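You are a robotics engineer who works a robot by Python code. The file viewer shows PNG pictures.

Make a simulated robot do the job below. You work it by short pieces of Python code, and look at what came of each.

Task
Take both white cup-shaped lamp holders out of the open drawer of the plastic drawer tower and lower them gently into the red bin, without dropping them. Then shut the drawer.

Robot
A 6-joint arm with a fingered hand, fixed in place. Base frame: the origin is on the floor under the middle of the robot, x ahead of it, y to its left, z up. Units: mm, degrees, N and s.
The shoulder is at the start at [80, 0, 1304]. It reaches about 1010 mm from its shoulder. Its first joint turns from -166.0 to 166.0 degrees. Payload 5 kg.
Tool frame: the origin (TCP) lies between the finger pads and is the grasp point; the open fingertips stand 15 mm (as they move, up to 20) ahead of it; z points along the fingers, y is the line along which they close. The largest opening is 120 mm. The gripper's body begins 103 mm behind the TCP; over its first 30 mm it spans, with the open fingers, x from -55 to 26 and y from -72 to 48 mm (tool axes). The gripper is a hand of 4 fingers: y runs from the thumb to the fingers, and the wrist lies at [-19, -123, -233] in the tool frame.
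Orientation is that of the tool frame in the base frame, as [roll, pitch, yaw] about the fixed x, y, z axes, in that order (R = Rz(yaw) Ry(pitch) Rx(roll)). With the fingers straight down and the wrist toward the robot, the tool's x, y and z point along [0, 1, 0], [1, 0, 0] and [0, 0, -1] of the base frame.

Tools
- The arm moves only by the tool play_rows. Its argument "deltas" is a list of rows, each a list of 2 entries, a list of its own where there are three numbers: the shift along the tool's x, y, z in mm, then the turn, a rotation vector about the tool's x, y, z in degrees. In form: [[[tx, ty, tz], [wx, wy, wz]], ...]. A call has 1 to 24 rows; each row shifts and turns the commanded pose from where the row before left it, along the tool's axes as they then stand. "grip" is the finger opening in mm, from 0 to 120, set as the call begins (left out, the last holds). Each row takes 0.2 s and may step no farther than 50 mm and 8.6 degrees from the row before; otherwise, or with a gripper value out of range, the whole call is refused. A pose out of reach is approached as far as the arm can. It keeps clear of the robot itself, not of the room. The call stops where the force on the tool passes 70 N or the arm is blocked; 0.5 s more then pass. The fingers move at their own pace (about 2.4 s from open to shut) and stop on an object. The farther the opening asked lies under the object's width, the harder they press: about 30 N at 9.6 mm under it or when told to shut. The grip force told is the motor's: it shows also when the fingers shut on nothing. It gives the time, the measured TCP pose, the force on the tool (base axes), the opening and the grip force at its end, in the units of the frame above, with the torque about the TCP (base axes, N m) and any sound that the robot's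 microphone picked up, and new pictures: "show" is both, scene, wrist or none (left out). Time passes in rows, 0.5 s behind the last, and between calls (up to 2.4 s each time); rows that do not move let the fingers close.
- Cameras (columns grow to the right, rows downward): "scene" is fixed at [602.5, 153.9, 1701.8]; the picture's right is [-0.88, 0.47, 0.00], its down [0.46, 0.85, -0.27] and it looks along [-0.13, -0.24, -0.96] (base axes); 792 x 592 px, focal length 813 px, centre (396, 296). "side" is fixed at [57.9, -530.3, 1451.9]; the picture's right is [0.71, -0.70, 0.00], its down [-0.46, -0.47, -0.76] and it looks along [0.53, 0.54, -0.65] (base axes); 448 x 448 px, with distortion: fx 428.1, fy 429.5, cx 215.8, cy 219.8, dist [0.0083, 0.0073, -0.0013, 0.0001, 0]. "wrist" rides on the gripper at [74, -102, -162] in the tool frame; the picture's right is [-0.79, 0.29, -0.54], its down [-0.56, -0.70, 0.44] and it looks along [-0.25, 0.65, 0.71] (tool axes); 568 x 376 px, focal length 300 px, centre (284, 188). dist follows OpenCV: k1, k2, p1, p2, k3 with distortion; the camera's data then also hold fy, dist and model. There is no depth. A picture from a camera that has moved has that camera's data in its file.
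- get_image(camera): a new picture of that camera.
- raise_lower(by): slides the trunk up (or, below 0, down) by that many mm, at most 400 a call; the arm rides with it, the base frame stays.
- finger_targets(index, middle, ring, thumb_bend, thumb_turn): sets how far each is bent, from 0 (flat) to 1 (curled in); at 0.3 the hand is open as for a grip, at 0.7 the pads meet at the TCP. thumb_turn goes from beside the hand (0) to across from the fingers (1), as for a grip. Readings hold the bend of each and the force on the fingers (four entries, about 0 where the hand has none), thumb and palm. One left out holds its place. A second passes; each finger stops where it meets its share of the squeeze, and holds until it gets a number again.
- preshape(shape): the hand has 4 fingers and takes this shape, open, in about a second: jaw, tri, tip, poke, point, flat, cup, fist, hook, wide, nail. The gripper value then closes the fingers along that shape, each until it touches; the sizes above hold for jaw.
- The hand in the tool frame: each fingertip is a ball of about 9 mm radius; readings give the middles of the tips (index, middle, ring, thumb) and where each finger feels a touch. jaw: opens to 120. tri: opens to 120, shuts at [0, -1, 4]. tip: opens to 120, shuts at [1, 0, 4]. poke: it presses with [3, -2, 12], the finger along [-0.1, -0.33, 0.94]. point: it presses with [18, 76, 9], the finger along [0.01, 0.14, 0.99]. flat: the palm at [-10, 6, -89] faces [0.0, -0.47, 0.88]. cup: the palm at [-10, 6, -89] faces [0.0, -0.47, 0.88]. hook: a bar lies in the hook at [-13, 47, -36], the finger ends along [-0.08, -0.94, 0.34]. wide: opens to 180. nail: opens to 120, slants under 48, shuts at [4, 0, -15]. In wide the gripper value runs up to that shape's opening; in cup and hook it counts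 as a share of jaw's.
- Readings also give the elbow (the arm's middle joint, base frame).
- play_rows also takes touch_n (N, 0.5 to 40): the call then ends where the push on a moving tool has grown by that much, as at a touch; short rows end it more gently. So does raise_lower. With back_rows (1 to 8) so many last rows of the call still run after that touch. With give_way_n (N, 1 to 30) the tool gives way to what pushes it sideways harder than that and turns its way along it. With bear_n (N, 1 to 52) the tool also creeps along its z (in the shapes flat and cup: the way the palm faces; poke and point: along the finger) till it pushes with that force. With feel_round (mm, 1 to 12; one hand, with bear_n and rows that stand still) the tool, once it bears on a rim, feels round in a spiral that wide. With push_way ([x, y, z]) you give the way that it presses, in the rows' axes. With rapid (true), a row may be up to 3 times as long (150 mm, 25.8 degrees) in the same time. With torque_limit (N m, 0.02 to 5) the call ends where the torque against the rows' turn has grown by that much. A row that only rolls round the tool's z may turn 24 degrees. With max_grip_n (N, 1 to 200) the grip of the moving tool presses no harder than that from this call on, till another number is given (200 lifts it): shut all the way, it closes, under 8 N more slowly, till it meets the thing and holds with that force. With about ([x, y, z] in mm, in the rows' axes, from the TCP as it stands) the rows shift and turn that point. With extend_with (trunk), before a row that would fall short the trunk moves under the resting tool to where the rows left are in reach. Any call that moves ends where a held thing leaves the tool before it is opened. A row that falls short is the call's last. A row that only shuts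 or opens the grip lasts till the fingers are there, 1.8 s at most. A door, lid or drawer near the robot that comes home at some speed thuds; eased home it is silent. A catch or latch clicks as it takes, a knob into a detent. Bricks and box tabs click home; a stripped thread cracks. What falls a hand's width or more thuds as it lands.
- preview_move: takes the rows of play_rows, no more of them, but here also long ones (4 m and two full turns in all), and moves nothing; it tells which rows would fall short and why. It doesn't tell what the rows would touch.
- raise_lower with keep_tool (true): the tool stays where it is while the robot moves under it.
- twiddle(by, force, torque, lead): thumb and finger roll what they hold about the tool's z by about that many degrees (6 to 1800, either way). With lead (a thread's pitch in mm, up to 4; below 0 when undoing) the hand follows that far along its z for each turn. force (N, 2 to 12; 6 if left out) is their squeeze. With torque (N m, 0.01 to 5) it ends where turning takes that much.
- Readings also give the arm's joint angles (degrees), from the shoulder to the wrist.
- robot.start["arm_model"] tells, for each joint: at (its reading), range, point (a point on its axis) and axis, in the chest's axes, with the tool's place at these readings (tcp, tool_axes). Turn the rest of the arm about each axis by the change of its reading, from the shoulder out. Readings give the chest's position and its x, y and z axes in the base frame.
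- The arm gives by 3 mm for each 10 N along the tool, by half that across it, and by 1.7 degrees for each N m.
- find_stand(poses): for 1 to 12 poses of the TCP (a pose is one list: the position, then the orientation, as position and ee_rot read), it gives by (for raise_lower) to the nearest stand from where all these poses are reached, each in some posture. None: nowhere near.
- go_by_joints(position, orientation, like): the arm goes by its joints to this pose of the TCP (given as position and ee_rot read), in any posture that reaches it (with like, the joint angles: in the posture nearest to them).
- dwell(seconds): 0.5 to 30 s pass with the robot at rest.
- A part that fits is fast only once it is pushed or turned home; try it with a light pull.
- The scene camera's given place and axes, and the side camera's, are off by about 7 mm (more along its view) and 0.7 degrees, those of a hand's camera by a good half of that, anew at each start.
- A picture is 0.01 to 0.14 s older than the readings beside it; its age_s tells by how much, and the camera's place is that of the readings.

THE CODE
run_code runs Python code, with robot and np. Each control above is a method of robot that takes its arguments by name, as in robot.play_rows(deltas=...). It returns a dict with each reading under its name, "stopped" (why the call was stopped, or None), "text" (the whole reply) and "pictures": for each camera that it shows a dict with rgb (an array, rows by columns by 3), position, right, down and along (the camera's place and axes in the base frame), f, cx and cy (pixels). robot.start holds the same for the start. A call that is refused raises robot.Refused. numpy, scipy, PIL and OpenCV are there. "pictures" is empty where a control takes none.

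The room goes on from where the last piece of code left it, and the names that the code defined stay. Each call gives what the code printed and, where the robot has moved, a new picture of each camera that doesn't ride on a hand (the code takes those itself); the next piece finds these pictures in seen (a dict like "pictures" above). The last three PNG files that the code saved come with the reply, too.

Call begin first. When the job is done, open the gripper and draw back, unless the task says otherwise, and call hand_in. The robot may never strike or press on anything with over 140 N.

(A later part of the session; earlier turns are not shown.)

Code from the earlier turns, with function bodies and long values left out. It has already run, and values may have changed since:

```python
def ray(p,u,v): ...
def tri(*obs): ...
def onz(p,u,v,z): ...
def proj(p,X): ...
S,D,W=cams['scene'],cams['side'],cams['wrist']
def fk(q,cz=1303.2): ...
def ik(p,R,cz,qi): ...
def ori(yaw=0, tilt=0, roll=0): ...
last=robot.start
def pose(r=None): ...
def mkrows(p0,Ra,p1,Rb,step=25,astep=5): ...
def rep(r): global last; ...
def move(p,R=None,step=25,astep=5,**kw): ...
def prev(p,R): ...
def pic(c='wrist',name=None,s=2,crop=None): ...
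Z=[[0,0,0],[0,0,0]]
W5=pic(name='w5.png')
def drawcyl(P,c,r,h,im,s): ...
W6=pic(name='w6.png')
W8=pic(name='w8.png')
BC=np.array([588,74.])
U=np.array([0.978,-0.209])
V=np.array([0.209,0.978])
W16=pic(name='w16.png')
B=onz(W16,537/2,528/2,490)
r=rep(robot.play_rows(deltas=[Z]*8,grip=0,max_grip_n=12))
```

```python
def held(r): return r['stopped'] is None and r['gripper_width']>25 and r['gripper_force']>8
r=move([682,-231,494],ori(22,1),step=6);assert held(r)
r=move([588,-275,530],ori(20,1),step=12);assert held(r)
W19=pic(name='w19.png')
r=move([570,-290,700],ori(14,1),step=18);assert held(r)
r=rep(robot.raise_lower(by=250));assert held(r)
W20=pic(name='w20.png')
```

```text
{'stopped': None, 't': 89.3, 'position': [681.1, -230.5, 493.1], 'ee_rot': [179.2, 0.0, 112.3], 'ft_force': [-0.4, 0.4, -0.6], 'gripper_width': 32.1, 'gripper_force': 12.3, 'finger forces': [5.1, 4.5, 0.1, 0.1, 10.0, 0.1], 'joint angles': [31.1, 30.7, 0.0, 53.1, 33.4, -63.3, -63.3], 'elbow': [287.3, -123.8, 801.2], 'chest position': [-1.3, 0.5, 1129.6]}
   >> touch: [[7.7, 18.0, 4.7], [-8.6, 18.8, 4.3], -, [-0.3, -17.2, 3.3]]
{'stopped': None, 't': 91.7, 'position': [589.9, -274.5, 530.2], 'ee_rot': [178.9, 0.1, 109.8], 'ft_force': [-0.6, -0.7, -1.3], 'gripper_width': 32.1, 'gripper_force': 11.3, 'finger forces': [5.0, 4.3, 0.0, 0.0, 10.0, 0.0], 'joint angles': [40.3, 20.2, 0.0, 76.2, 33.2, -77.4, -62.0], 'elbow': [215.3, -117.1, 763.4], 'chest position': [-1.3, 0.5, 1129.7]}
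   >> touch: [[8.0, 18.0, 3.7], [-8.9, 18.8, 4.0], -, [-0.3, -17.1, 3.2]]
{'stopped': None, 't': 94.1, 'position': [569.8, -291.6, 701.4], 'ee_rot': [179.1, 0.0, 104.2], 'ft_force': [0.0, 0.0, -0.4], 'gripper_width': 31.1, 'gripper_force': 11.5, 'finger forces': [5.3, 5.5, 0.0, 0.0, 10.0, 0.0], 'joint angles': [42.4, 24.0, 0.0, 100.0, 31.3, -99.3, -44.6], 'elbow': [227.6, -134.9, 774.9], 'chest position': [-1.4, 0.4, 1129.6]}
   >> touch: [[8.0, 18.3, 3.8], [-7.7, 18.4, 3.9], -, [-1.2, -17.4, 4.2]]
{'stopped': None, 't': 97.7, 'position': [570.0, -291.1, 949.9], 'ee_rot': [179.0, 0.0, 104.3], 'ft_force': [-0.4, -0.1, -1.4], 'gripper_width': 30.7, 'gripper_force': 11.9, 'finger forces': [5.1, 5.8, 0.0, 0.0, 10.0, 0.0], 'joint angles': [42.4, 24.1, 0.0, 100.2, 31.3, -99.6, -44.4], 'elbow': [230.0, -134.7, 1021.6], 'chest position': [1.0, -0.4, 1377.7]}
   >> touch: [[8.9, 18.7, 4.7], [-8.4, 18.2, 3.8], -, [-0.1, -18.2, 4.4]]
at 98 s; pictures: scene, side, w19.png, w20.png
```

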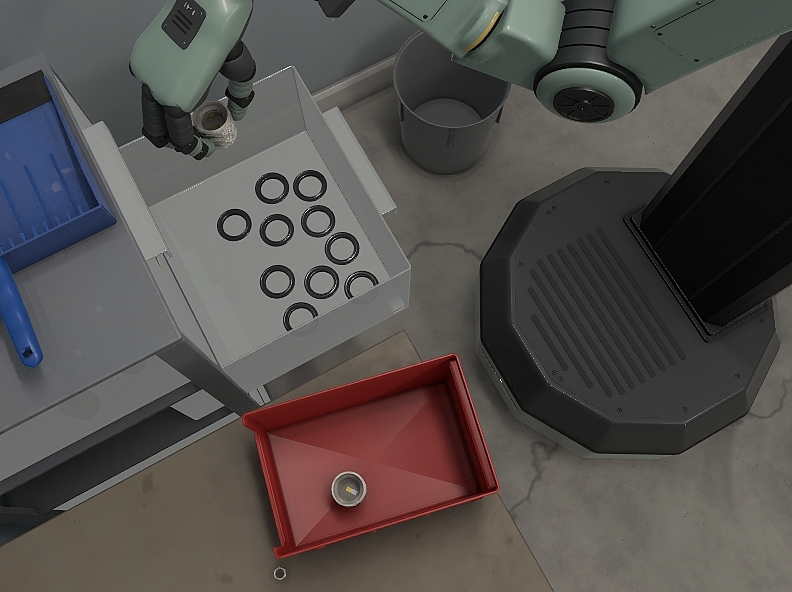

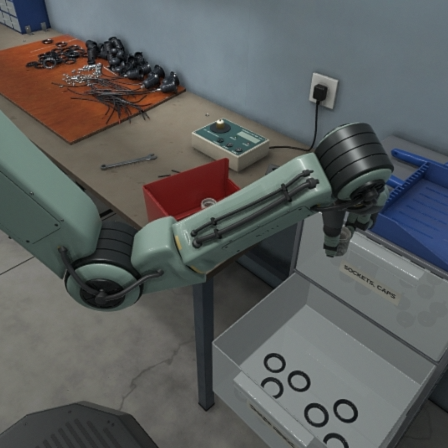

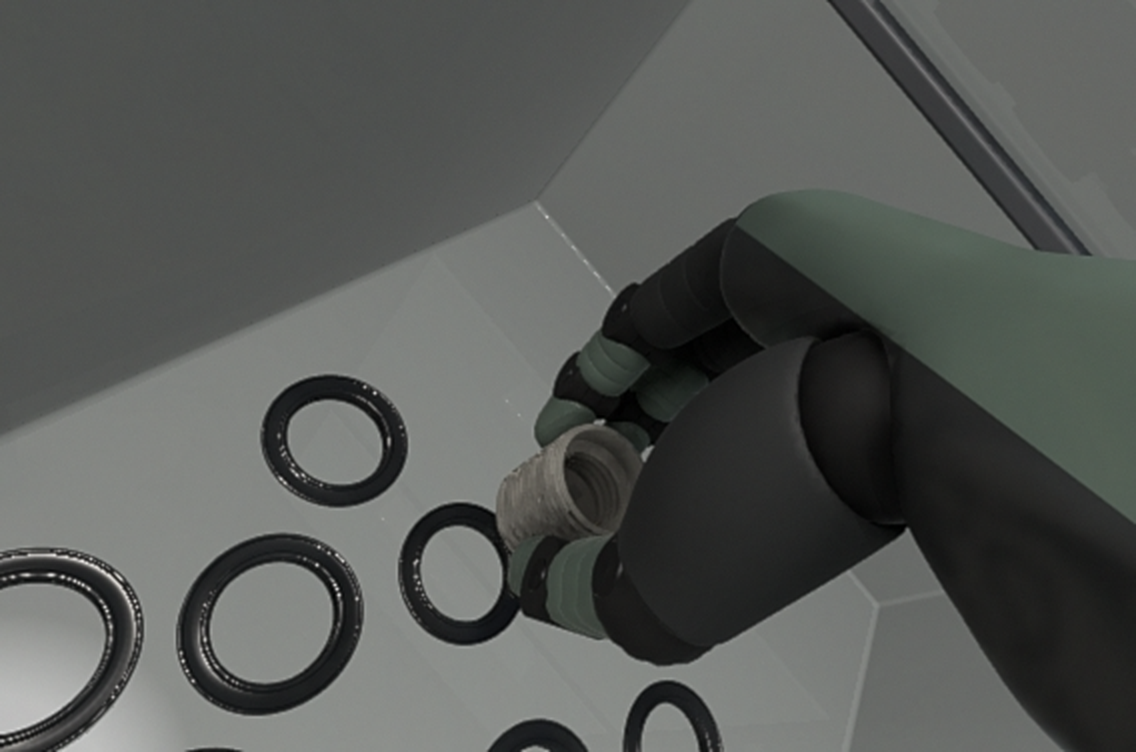

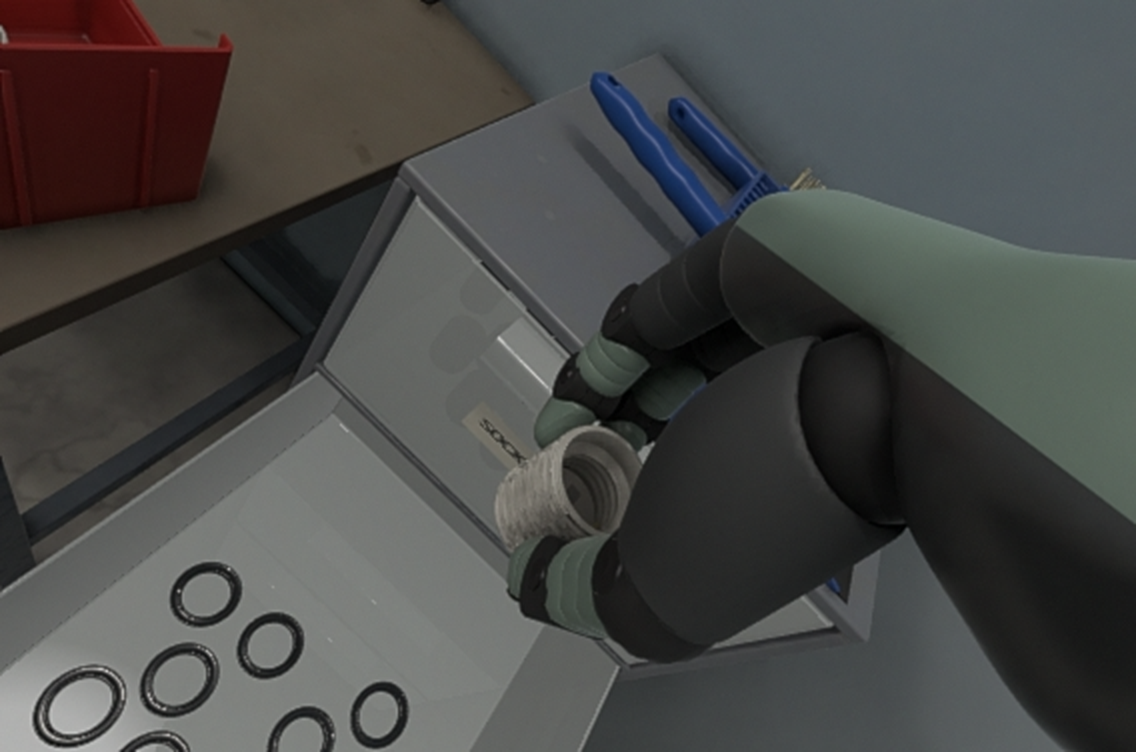

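```python
P2=BC-28*U+1*V;print(P2)
r=move([590,-80,955],ori(0,1),step=22);assert held(r)
prev([*P2,940],ori(-23,1))
r=move([*P2,940],ori(-23,1),step=18);assert held(r)
W21=pic(name='w21.png')
r=move([*P2,820],ori(-23,1),step=10,touch_n=3)
W22=pic(name='w22.png')
S22=pic('scene',name='s22.png',s=3,crop=(220,320,560,592))
```

```text
[560.8  80.8]
{'stopped': None, 't': 100.3, 'position': [592.5, -77.8, 956.3], 'ee_rot': [179.4, -0.2, 90.0], 'ft_force': [-0.6, 0.3, -0.9], 'gripper_width': 30.7, 'gripper_force': 12.2, 'finger forces': [5.1, 5.3, 0.0, 0.0, 10.2, 0.0], 'joint angles': [14.2, 11.8, 0.0, 120.7, 8.8, -95.5, -10.5], 'elbow': [194.7, -29.6, 988.9], 'chest position': [0.8, -0.2, 1377.8]}
   >> touch: [[8.6, 18.3, 3.8], [-8.7, 18.8, 4.0], -, [0.0, -17.1, 4.2]]
every row is in reach
fingertips at the last pose, as now bent (base frame): [[587.0, 80.0, 936.0], [579.0, 60.0, 937.0], [541.0, 52.0, 1018.0], [538.0, 90.0, 936.0]]
{'stopped': None, 't': 102.7, 'position': [561.1, 80.2, 940.6], 'ee_rot': [179.1, -0.2, 66.8], 'ft_force': [1.2, 0.4, -0.2], 'gripper_width': 30.7, 'gripper_force': 12.2, 'finger forces': [5.0, 5.3, 0.0, 0.1, 10.2, 0.0], 'joint angles': [-17.4, 7.3, 0.0, 123.5, -23.9, -99.2, 30.1], 'elbow': [165.9, 24.8, 979.4], 'chest position': [0.0, 0.0, 1378.3]}
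   >> touch: [[7.4, 17.9, 4.0], [-8.7, 19.4, 4.1], -, [0.0, -16.8, 4.3]]
{'stopped': None, 't': 107.9, 'position': [559.1, 78.0, 818.6], 'ee_rot': [178.7, -0.1, 66.8], 'ft_force': [0.3, 0.1, 0.2], 'gripper_width': 32.0, 'gripper_force': 11.9, 'finger forces': [5.6, 5.3, 0.1, 0.0, 10.5, 0.0], 'joint angles': [-17.5, 0.0, 0.0, 109.9, -24.2, -79.8, 38.5], 'elbow': [118.4, 12.8, 970.7], 'chest position': [1.1, -0.4, 1378.0]}
   >> touch: [[9.1, 17.8, 4.6], [-8.5, 18.6, 4.5], -, [-0.2, -17.2, 2.5]]
at 108 s; pictures: scene, side, w21.png, w22.png, s22.png
```

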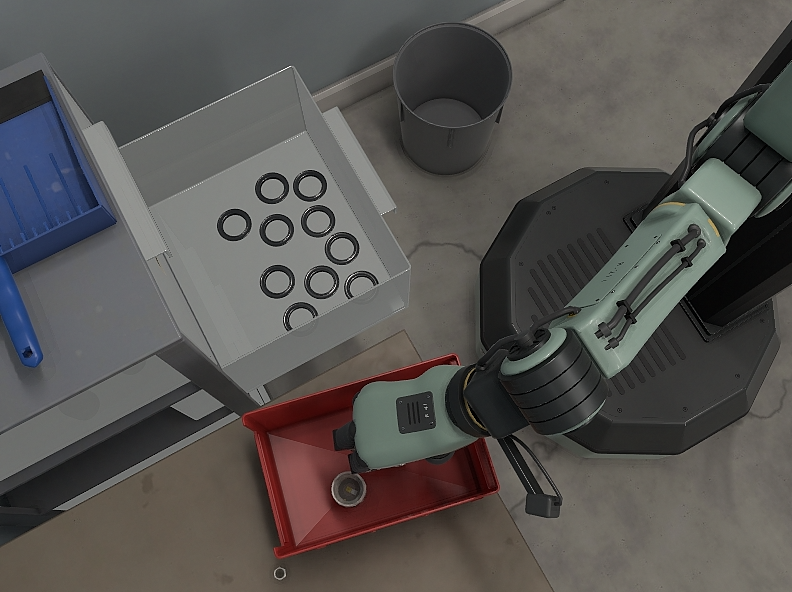

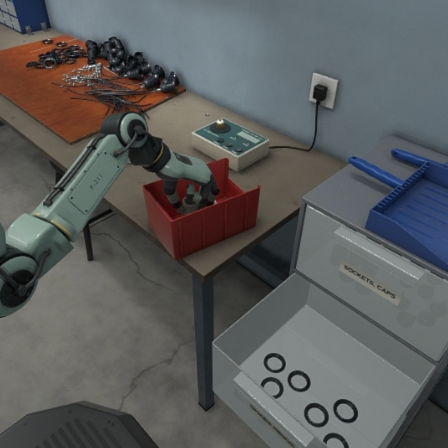

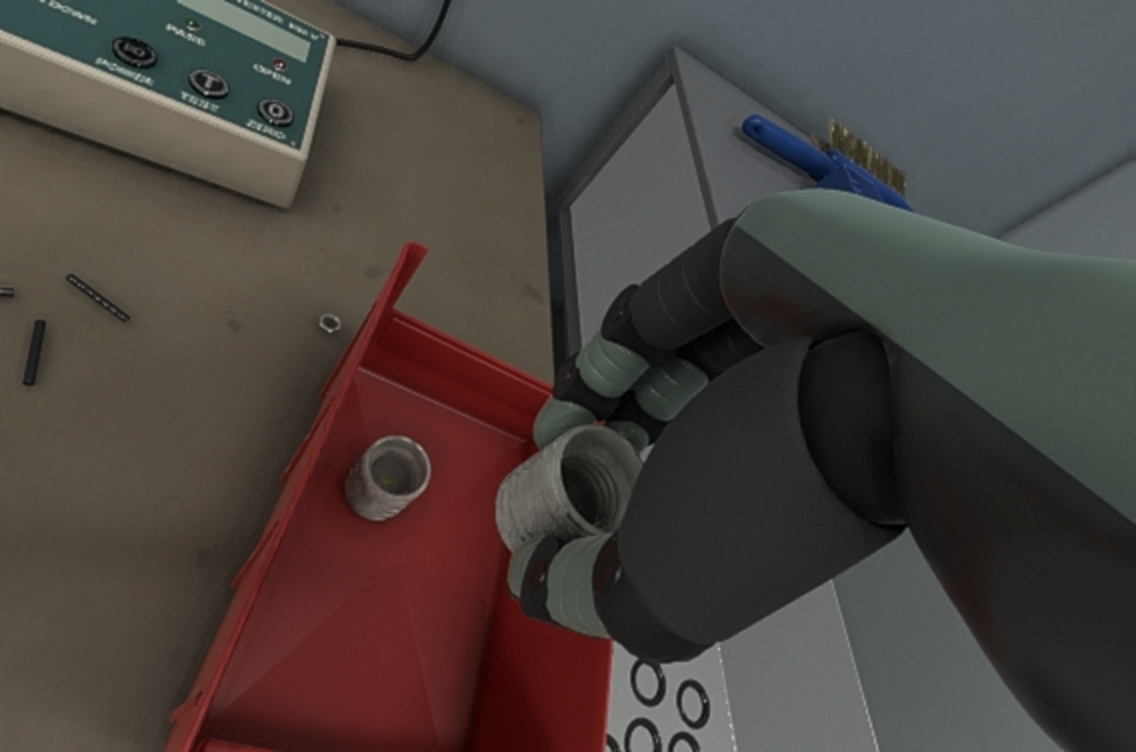

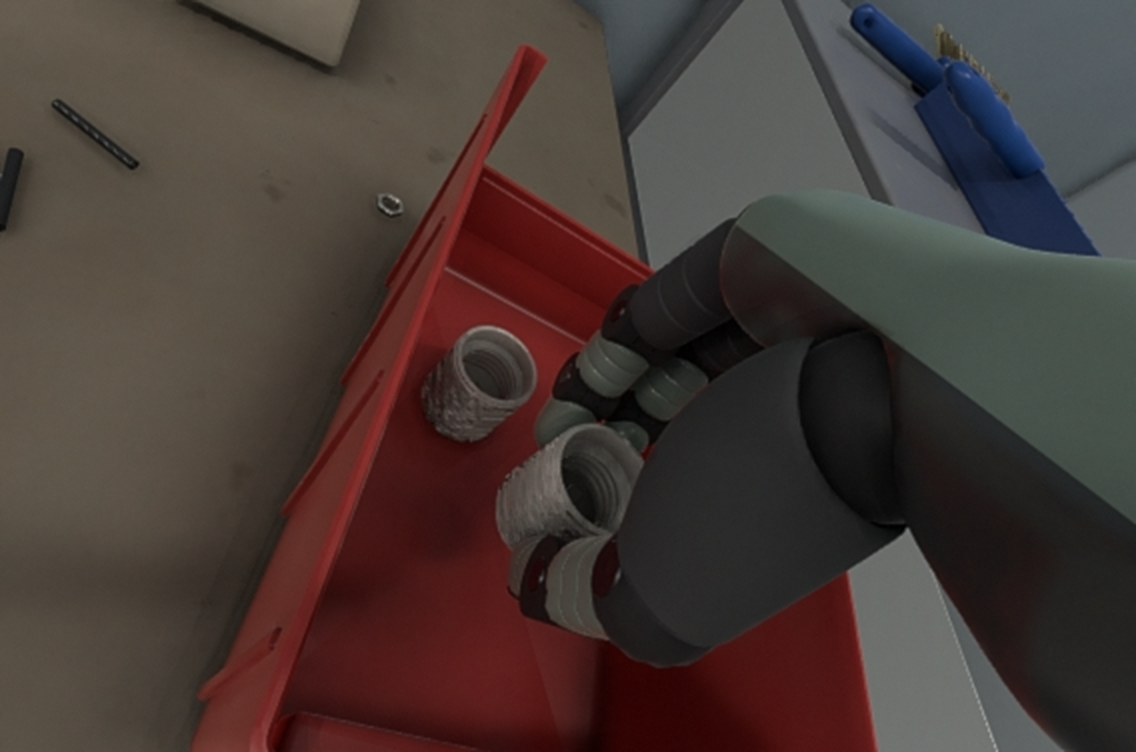

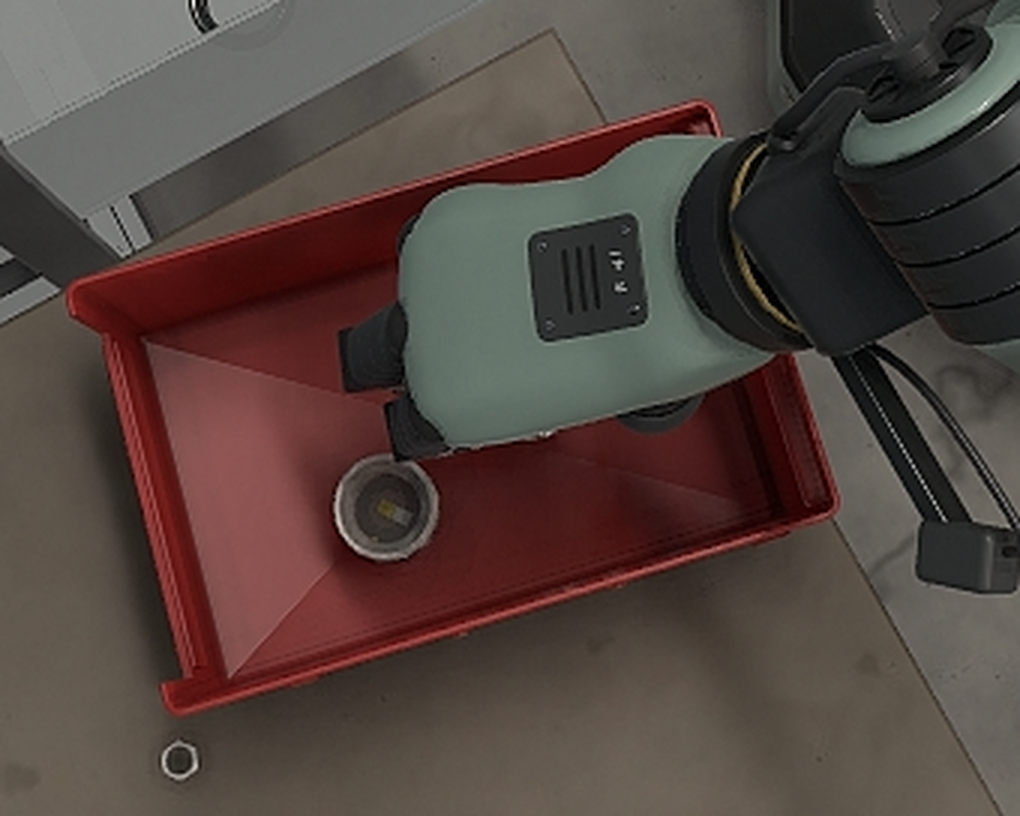

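```python
def bc(X): return np.array([(X[:2]-BC)@U,(X[:2]-BC)@V])
for n,(u,v,z) in dict(corner=(460,184,915),thumb=(700,405,880),idx=(392,455,860),h1=(387,508,787),rimR=(460,168,870),ledge=(805,480,860),heel=(660,137,960)).items():
    print(n,bc(onz(S22,u/3+220,v/3+320,z)))
P2=BC-31*U+3*V
r=move([*P2,790],ori(-23,1),step=5,touch_n=3)
W23=pic(name='w23.png')
if r['stopped'] is None:
    r=move([*P2,763],ori(-23,1),step=1.3,touch_n=2)
    r=rep(robot.dwell(seconds=0.6));print(r['mean force'])
W24=pic(name='w24.png')
S24=pic('scene',name='s24.png',s=3,crop=(220,320,560,592))
```

```text
corner [-19.8 -57.1]
thumb [-76.8  30.2]
idx [26.3 15.8]
h1 [35.6 27.9]
rimR [-22.3 -70.4]
ledge [-105.2   62.7]
heel [-82. -46.]
{'stopped': None, 't': 109.6, 'position': [559.1, 84.3, 789.6], 'ee_rot': [179.0, 0.6, 67.2], 'ft_force': [0.0, 0.2, 0.0], 'gripper_width': 31.6, 'gripper_force': 12.4, 'finger forces': [5.1, 5.4, 0.1, 0.1, 10.1, 0.1], 'joint angles': [-18.3, -0.4, 0.0, 105.4, -24.9, -76.1, 40.6], 'elbow': [113.2, 12.8, 968.7], 'chest position': [1.0, -0.4, 1378.0]}
   >> touch: [[8.9, 17.7, 3.5], [-7.2, 18.9, 4.5], -, [-0.7, -16.9, 4.0]]
{'stopped': "stopped in row 19: the force on the tool changed by as much as was asked; the commanded pose now lies on the row's line, as far along as the tool got", 't': 113.9, 'position': [560.0, 85.9, 768.7], 'ee_rot': [179.0, -0.1, 67.2], 'ft_force': [-0.1, -0.2, 0.0], 'gripper_width': 31.5, 'gripper_force': 12.1, 'finger forces': [5.6, 5.3, 0.0, 0.0, 10.2, 0.0], 'joint angles': [-18.2, -0.8, 0.0, 102.3, -25.0, -72.5, 42.4], 'elbow': [111.6, 7.7, 970.6], 'chest position': [0.7, -0.4, 1378.0]}
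   >> touch: [[7.8, 17.5, 3.8], [-8.1, 18.5, 4.5], -, [-1.3, -17.6, 3.6]]
{'stopped': None, 't': 114.5, 'position': [560.1, 85.9, 768.7], 'ee_rot': [179.0, -0.1, 67.2], 'ft_force': [-0.2, 0.0, -0.4], 'gripper_width': 31.5, 'gripper_force': 12.3, 'finger forces': [5.4, 5.2, 0.0, 0.1, 10.3, 0.0], 'joint angles': [-18.2, -0.8, 0.0, 102.3, -25.0, -72.6, 42.4], 'elbow': [111.6, 7.7, 970.6], 'chest position': [0.9, -0.4, 1378.0]}
   >> touch: [[8.2, 19.1, 4.5], [-8.1, 19.1, 3.8], -, [-0.7, -16.8, 3.7]]
[-0.16, 0.18, 0.65]
at 115 s; pictures: scene, side, w23.png, w24.png, s24.png
```

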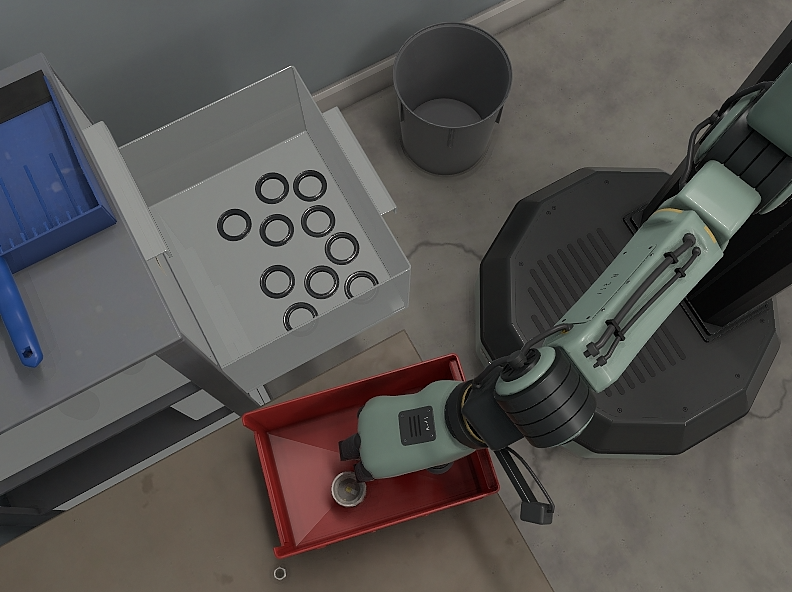

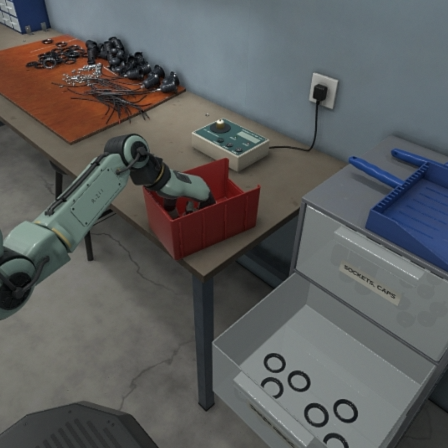

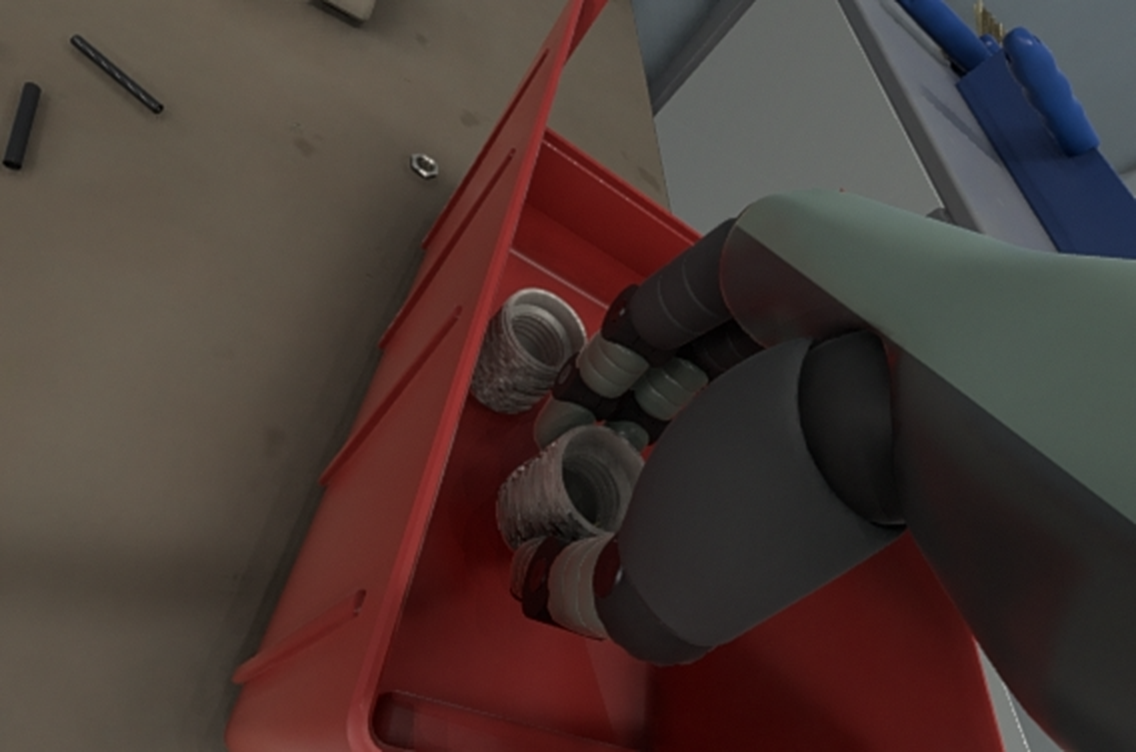

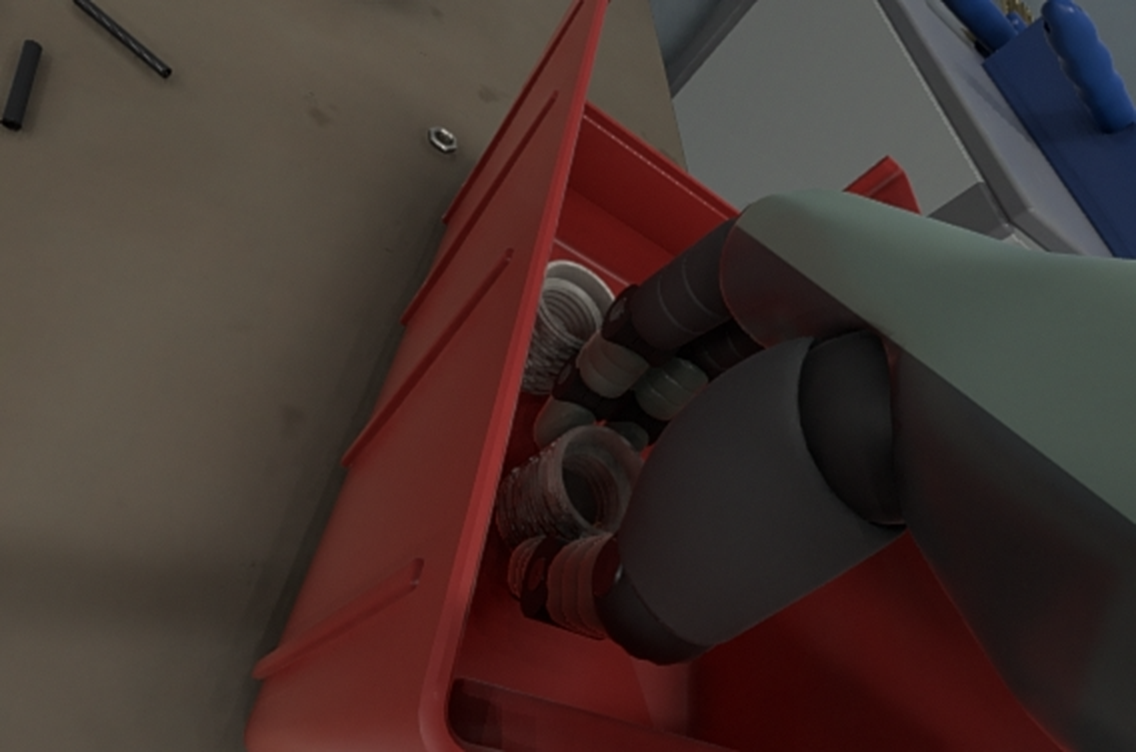

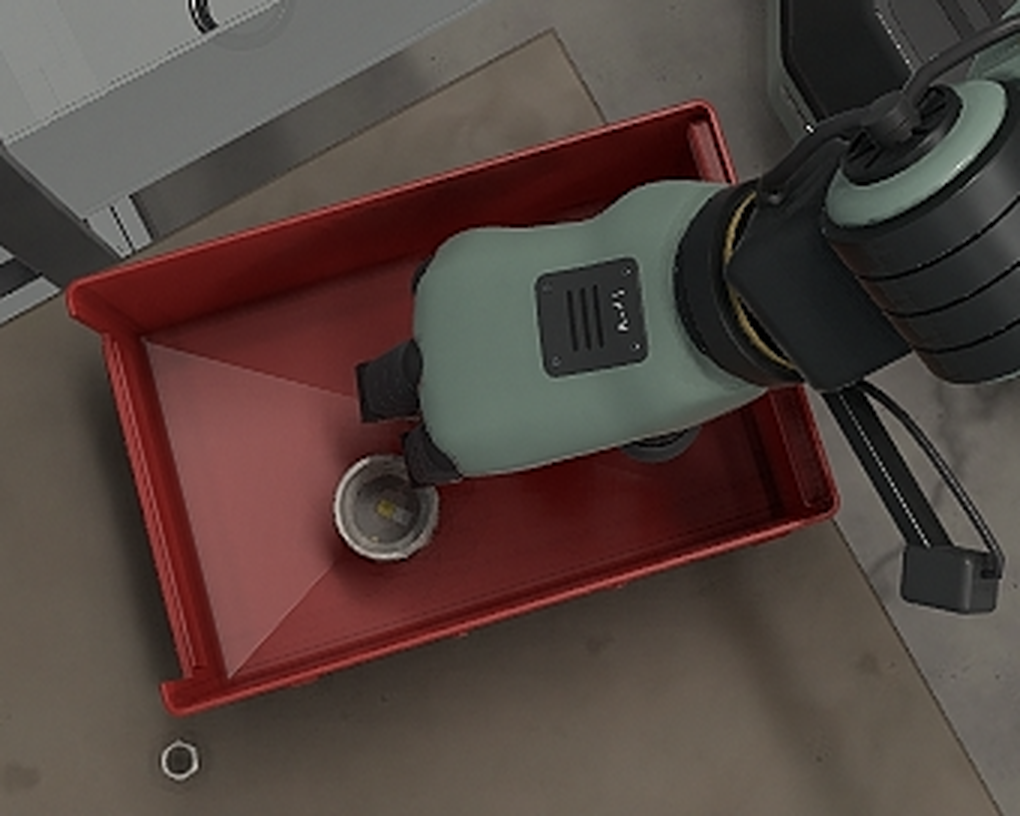

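```python
r=rep(robot.play_rows(deltas=[Z]*4,grip=45));print(r['fingertips'])
p,R=pose()
r=move([p[0]-0.5,p[1],812],R,step=5,touch_n=4)
r=move([p[0],p[1],945],R,step=20)
W25=pic(name='w25.png')
```

```text
{'stopped': None, 't': 116.3, 'position': [560.1, 85.9, 768.6], 'ee_rot': [179.0, -0.1, 67.2], 'ft_force': [0.3, 0.4, 0.4], 'gripper_width': 44.0, 'gripper_force': 0.2, 'finger forces': [0.0, 0.1, 0.0, 0.0, 0.0, 0.0], 'joint angles': [-18.2, -0.8, 0.0, 102.3, -25.0, -72.5, 42.4], 'elbow': [111.6, 7.7, 970.6], 'chest position': [0.9, -0.4, 1378.0]}
[[11.1, 31.1, 5.8], [-11.3, 32.3, 4.9], [-33.1, -7.7, -65.9], [0.3, -33.1, 4.3]]
{'stopped': None, 't': 118.6, 'position': [559.1, 85.2, 812.1], 'ee_rot': [179.0, -0.1, 67.2], 'ft_force': [0.2, -0.1, -0.2], 'gripper_width': 44.0, 'gripper_force': 0.0, 'finger forces': [0.0, 0.0, 0.1, 0.0, 0.0, 0.1], 'joint angles': [-18.2, 0.0, 0.0, 108.8, -24.2, -79.2, 39.2], 'elbow': [117.6, 10.2, 970.2], 'chest position': [0.9, -0.4, 1378.0]}
{'stopped': None, 't': 120.3, 'position': [560.0, 85.5, 945.7], 'ee_rot': [178.9, -0.2, 67.3], 'ft_force': [0.0, 0.3, 0.3], 'gripper_width': 44.0, 'gripper_force': 0.1, 'finger forces': [0.0, 0.0, 0.2, 0.0, 0.0, 0.1], 'joint angles': [-18.3, 7.8, 0.0, 123.9, -24.2, -100.1, 29.9], 'elbow': [166.6, 28.4, 979.9], 'chest position': [1.0, -0.3, 1378.0]}
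at 120 s; pictures: scene, side, w25.png
```

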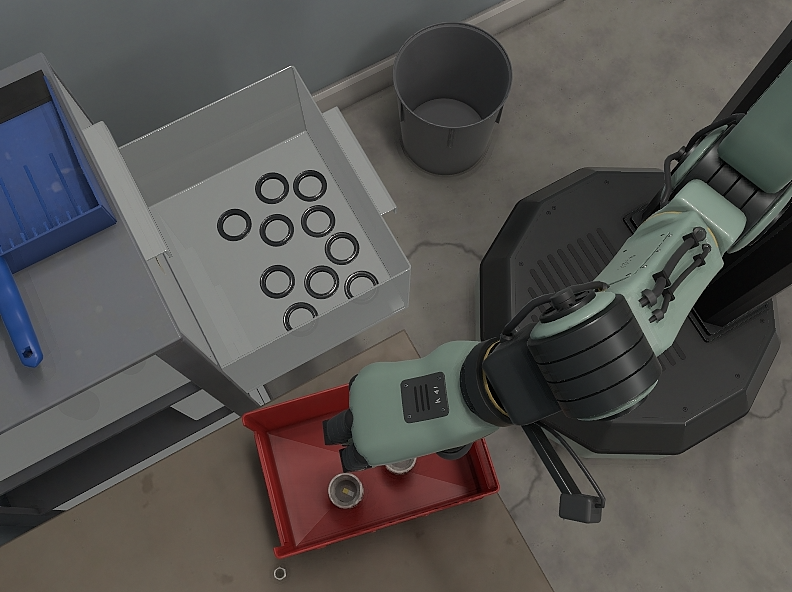

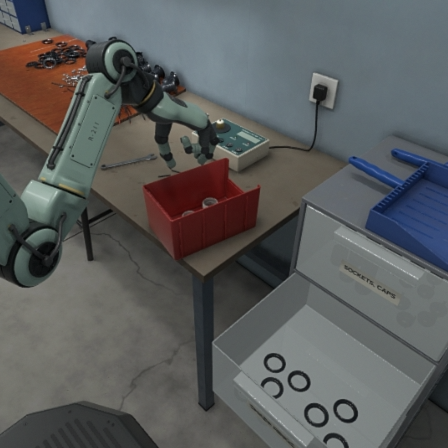

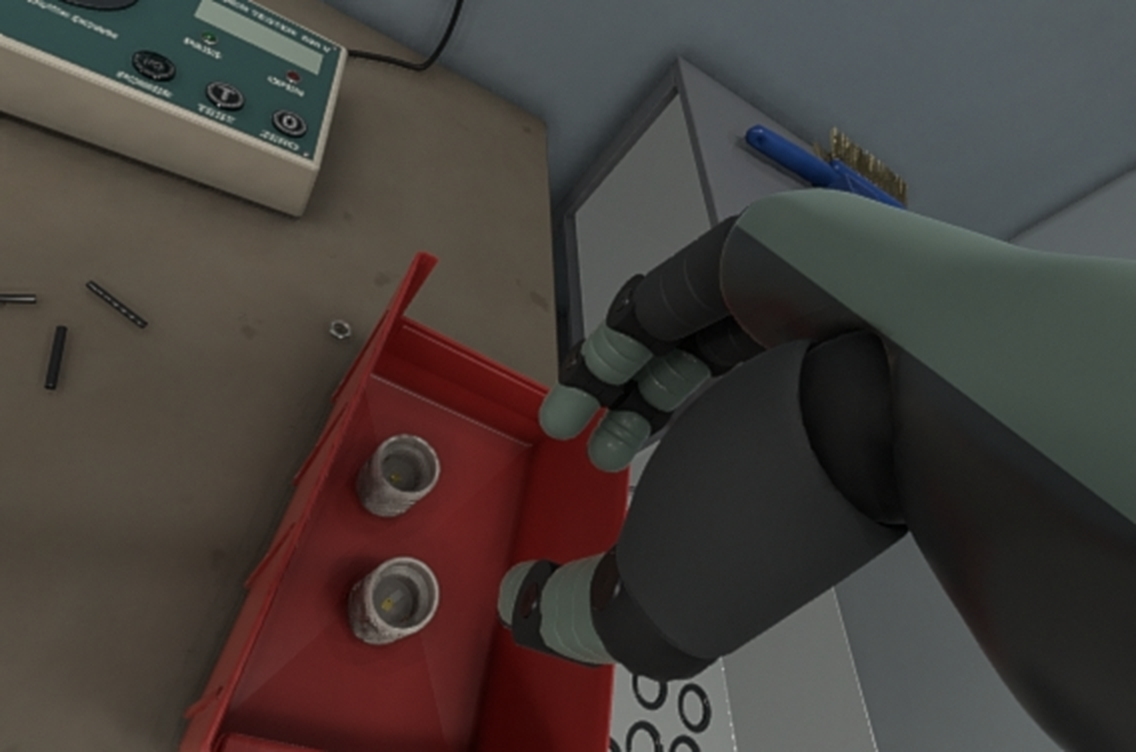

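```python
qn=np.array(last['joint angles'])
for tilt,yaw in((50,0),(50,-15),(60,0)):
  for cz in (1100,1000):
    print('--',tilt,yaw,cz)
    q=np.array([60,20,0,90,50,-60,-50.])
    for x in (330,400,550,690):
        q,e=ik(np.array([x,-320,545]),ori(yaw,tilt),cz,q);_,_,pts=fk(q,cz)
        print(x,q,round(e,1),'elb',pts[3],'wr',pts[5])
print('wall base',onz(S,330,97,0),onz(S,500,20,0),'bucket',onz(S,453,72,280))
```

```text
-- 50 0 1100
330 [ 91.4  -4.    0.   85.1  86.8 -90.9 -98.9] 0.0 elb [ 80.5  -9.7 691.3] wr [  72.5 -339.5  600.7]
400 [ 79.7  -3.2   0.   84.3  88.6 -79.4 -98.5] 0.0 elb [ 83.6 -15.  691.5] wr [ 142.5 -339.5  600.7]
550 [ 58.1   4.8   0.   75.2  92.7 -58.1 -99.9] 0.0 elb [119.1 -61.  697.7] wr [ 292.5 -339.5  600.7]
690 [  44.    19.5    0.    54.9  101.6  -45.1 -109.1] 0.0 elb [ 204.6 -119.1  729.3] wr [ 432.5 -339.5  600.7]
-- 50 0 1000
330 [ 91.4  -5.7   0.  103.7  87.2 -91.8 -82. ] 0.0 elb [ 80.8   2.4 591.2] wr [  72.5 -339.5  600.7]
400 [ 79.7  -4.9   0.  103.   85.5 -80.2 -81.3] 0.0 elb [ 81.4  -3.  591.2] wr [ 142.5 -339.5  600.7]
550 [ 58.1   2.8   0.   94.6  82.  -58.9 -79.5] 0.0 elb [111.7 -49.1 595.4] wr [ 292.5 -339.5  600.7]
690 [ 44.   15.7   0.   77.7  82.2 -44.5 -82. ] 0.0 elb [ 186.9 -102.   618.8] wr [ 432.5 -339.5  600.7]
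-- 50 -15 1100
330 [ 91.  -13.3   0.   93.8  89.3 -75.7 -99.1] 0.0 elb [ 81.7  56.6 695. ] wr [  76.3 -272.2  600.7]
400 [ 76.5 -12.3   0.   92.9  91.7 -61.4 -99. ] 0.0 elb [ 69.4  47.8 694.1] wr [ 146.3 -272.2  600.7]
550 [  51.7   -2.9    0.    84.    96.9  -36.9 -100.9] 0.0 elb [ 91.8 -13.4 691.6] wr [ 296.2 -272.2  600.7]
690 [  37.5   12.2    0.    65.5  110.7  -24.1 -113.7] 0.0 elb [179.2 -74.9 710.5] wr [ 436.2 -272.2  600.7]
-- 50 -15 1000
330 [ 91.  -15.2   0.  112.3  85.2 -76.5 -82. ] 0.0 elb [ 81.9  69.9 597.1] wr [  76.3 -272.2  600.7]
400 [ 76.5 -14.1   0.  111.4  82.7 -62.2 -80.1] 0.0 elb [ 66.4  60.4 595.8] wr [ 146.3 -272.2  600.7]
550 [ 51.7  -4.6   0.  102.7  74.6 -38.2 -72.9] 0.0 elb [ 84.3  -3.8 591.2] wr [ 296.3 -272.2  600.7]
690 [ 37.5   9.6   0.   86.1  69.3 -24.1 -68.8] 0.0 elb [164.9 -63.9 605.2] wr [ 436.3 -272.2  600.7]
-- 60 0 1100
330 [  92.4   -1.7    0.    74.5   96.   -94.3 -106.7] 0.0 elb [ 79.7 -26.3 692.1] wr [  66.8 -339.5  555.1]
400 [  80.7   -1.     0.    73.9   99.5  -83.2 -108.3] 0.0 elb [ 85.9 -30.3 692.4] wr [ 136.8 -339.5  555.1]
550 [  58.8    7.     0.    64.3  108.3  -63.4 -115. ] 0.0 elb [126.4 -74.8 700.8] wr [ 286.8 -339.5  555.1]
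690 [  44.5   23.8    0.    39.4  121.6  -54.8 -130.1] 0.0 elb [ 223.  -139.2  743.1] wr [ 426.8 -339.5  555.1]
-- 60 0 1000
330 [ 92.4  -5.4   0.   95.8  97.  -92.3 -89.3] 0.0 elb [ 80.8   0.4 591.2] wr [  66.8 -339.5  555.1]
400 [ 80.7  -4.8   0.   95.2  97.  -80.7 -90.7] 0.0 elb [ 81.5  -3.8 591.2] wr [ 136.8 -339.5  555.1]
550 [ 58.8   2.7   0.   87.   98.3 -59.1 -94.5] 0.0 elb [110.8 -48.9 595.3] wr [ 286.8 -339.5  555.1]
690 [  44.5   16.     0.    69.7  104.1  -45.8 -103. ] 0.0 elb [ 187.2 -103.9  619.4] wr [ 426.8 -339.5  555.1]
wall base [ 278.8 -772.4    0. ] [-176.  -762.9    0. ] bucket [  93.4 -554.1  280. ]
at 120 s; pictures: none, as the robot has not moved
```

```python
r=move([555,-130,955],ori(-5,1),step=25)
r=rep(robot.preshape(shape='jaw'))
prev([420,-320,890],ori(-5,25))
r=move([420,-320,890],ori(-5,25),step=22,grip=6)
prev([335,-320,810],ori(-5,50))
r=move([335,-320,810],ori(-5,50),step=18,astep=4)
print(r['fingertips'])
W26=pic(name='w26.png')
```

```text
{'stopped': None, 't': 122.6, 'position': [553.0, -131.0, 955.3], 'ee_rot': [179.2, 0.0, 84.6], 'ft_force': [0.1, -0.2, 0.5], 'gripper_width': 44.0, 'gripper_force': 0.0, 'finger forces': [0.0, 0.0, 0.0, 0.0, 0.0, 0.0], 'joint angles': [21.7, 8.6, 0.0, 125.0, 10.0, -96.9, -11.8], 'elbow': [172.2, -37.0, 982.1], 'chest position': [0.8, -0.8, 1378.0]}
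{'stopped': None, 't': 123.5, 'position': [553.6, -129.9, 955.9], 'ee_rot': [179.2, 0.1, 84.6], 'ft_force': [-0.5, -0.9, 0.1], 'gripper_width': 112.4, 'gripper_force': 0.1, 'finger forces': [0.0, 0.0, 0.0, 0.0, 0.0, 0.0], 'joint angles': [21.6, 8.6, 0.0, 124.9, 9.8, -96.8, -11.8], 'elbow': [172.2, -37.0, 982.1], 'chest position': [1.0, -0.6, 1378.0]}
every row is in reach
fingertips at the last pose, as now bent (base frame): [[484.0, -317.0, 913.0], [484.0, -339.0, 914.0], [473.0, -360.0, 912.0], [359.0, -315.0, 857.0]]
{'stopped': None, 't': 126.2, 'position': [420.4, -320.2, 887.5], 'ee_rot': [154.9, -0.2, 85.2], 'ft_force': [-0.2, 0.6, 0.2], 'gripper_width': 5.7, 'gripper_force': 0.0, 'finger forces': [0.0, 0.0, 0.0, 0.0, 0.1, 0.0], 'joint angles': [68.1, -3.5, 0.0, 113.2, 54.0, -77.6, -59.3], 'elbow': [81.9, -13.9, 969.5], 'chest position': [0.9, -0.7, 1378.0]}
every row is in reach
fingertips at the last pose, as now bent (base frame): [[348.0, -313.0, 816.0], [346.0, -335.0, 816.0], [341.0, -355.0, 820.0], [330.0, -319.0, 798.0]]
{'stopped': None, 't': 127.9, 'position': [332.9, -320.2, 811.3], 'ee_rot': [129.7, -0.1, 84.6], 'ft_force': [-0.2, 0.3, 1.0], 'gripper_width': 5.8, 'gripper_force': 0.0, 'finger forces': [0.0, 0.0, 0.0, 0.1, 0.1, 0.1], 'joint angles': [90.9, -7.1, 0.0, 86.2, 88.1, -85.1, -100.7], 'elbow': [76.3, 15.0, 968.6], 'chest position': [0.8, -0.9, 1378.0]}
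[[8.0, 12.0, 5.0], [-14.5, 11.6, 4.6], [-35.1, 12.7, 1.0], [0.2, -12.8, 3.6]]
at 128 s; pictures: scene, side, w26.png
```

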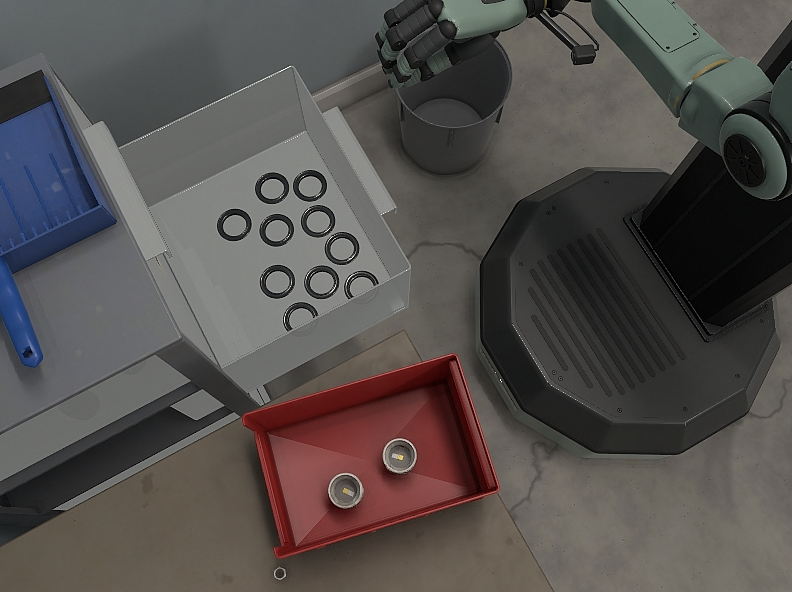

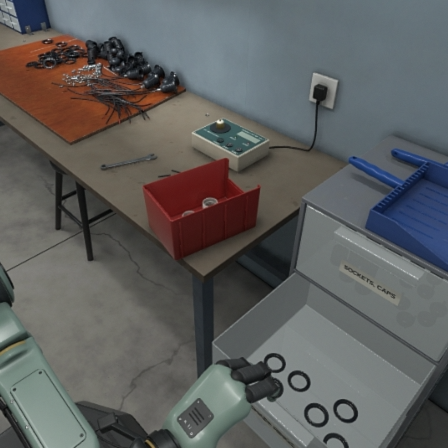

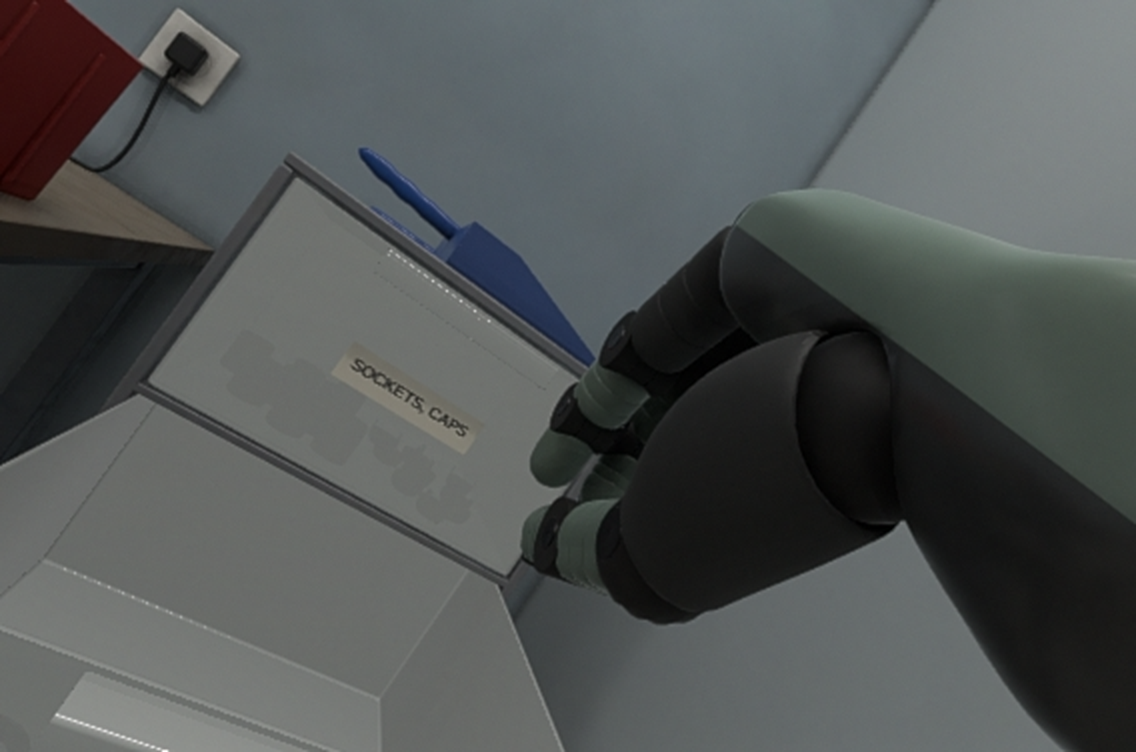

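```python
r=rep(robot.raise_lower(by=-280,touch_n=10))
W27=pic(name='w27.png')
D27=pic('side',name='d27.png',s=4,crop=(150,250,448,448))
```

```text
{'stopped': None, 't': 145.9, 'position': [333.1, -320.3, 531.0], 'ee_rot': [129.9, 0.0, 84.6], 'ft_force': [-0.2, 0.0, 0.2], 'gripper_width': 5.8, 'gripper_force': 0.0, 'finger forces': [0.1, 0.0, 0.1, 0.1, 0.1, 0.0], 'joint angles': [90.8, -6.9, 0.0, 85.5, 88.0, -85.0, -101.1], 'elbow': [80.7, 8.3, 691.7], 'chest position': [0.8, -0.7, 1100.8]}
at 146 s; pictures: scene, side, w27.png, d27.png
```

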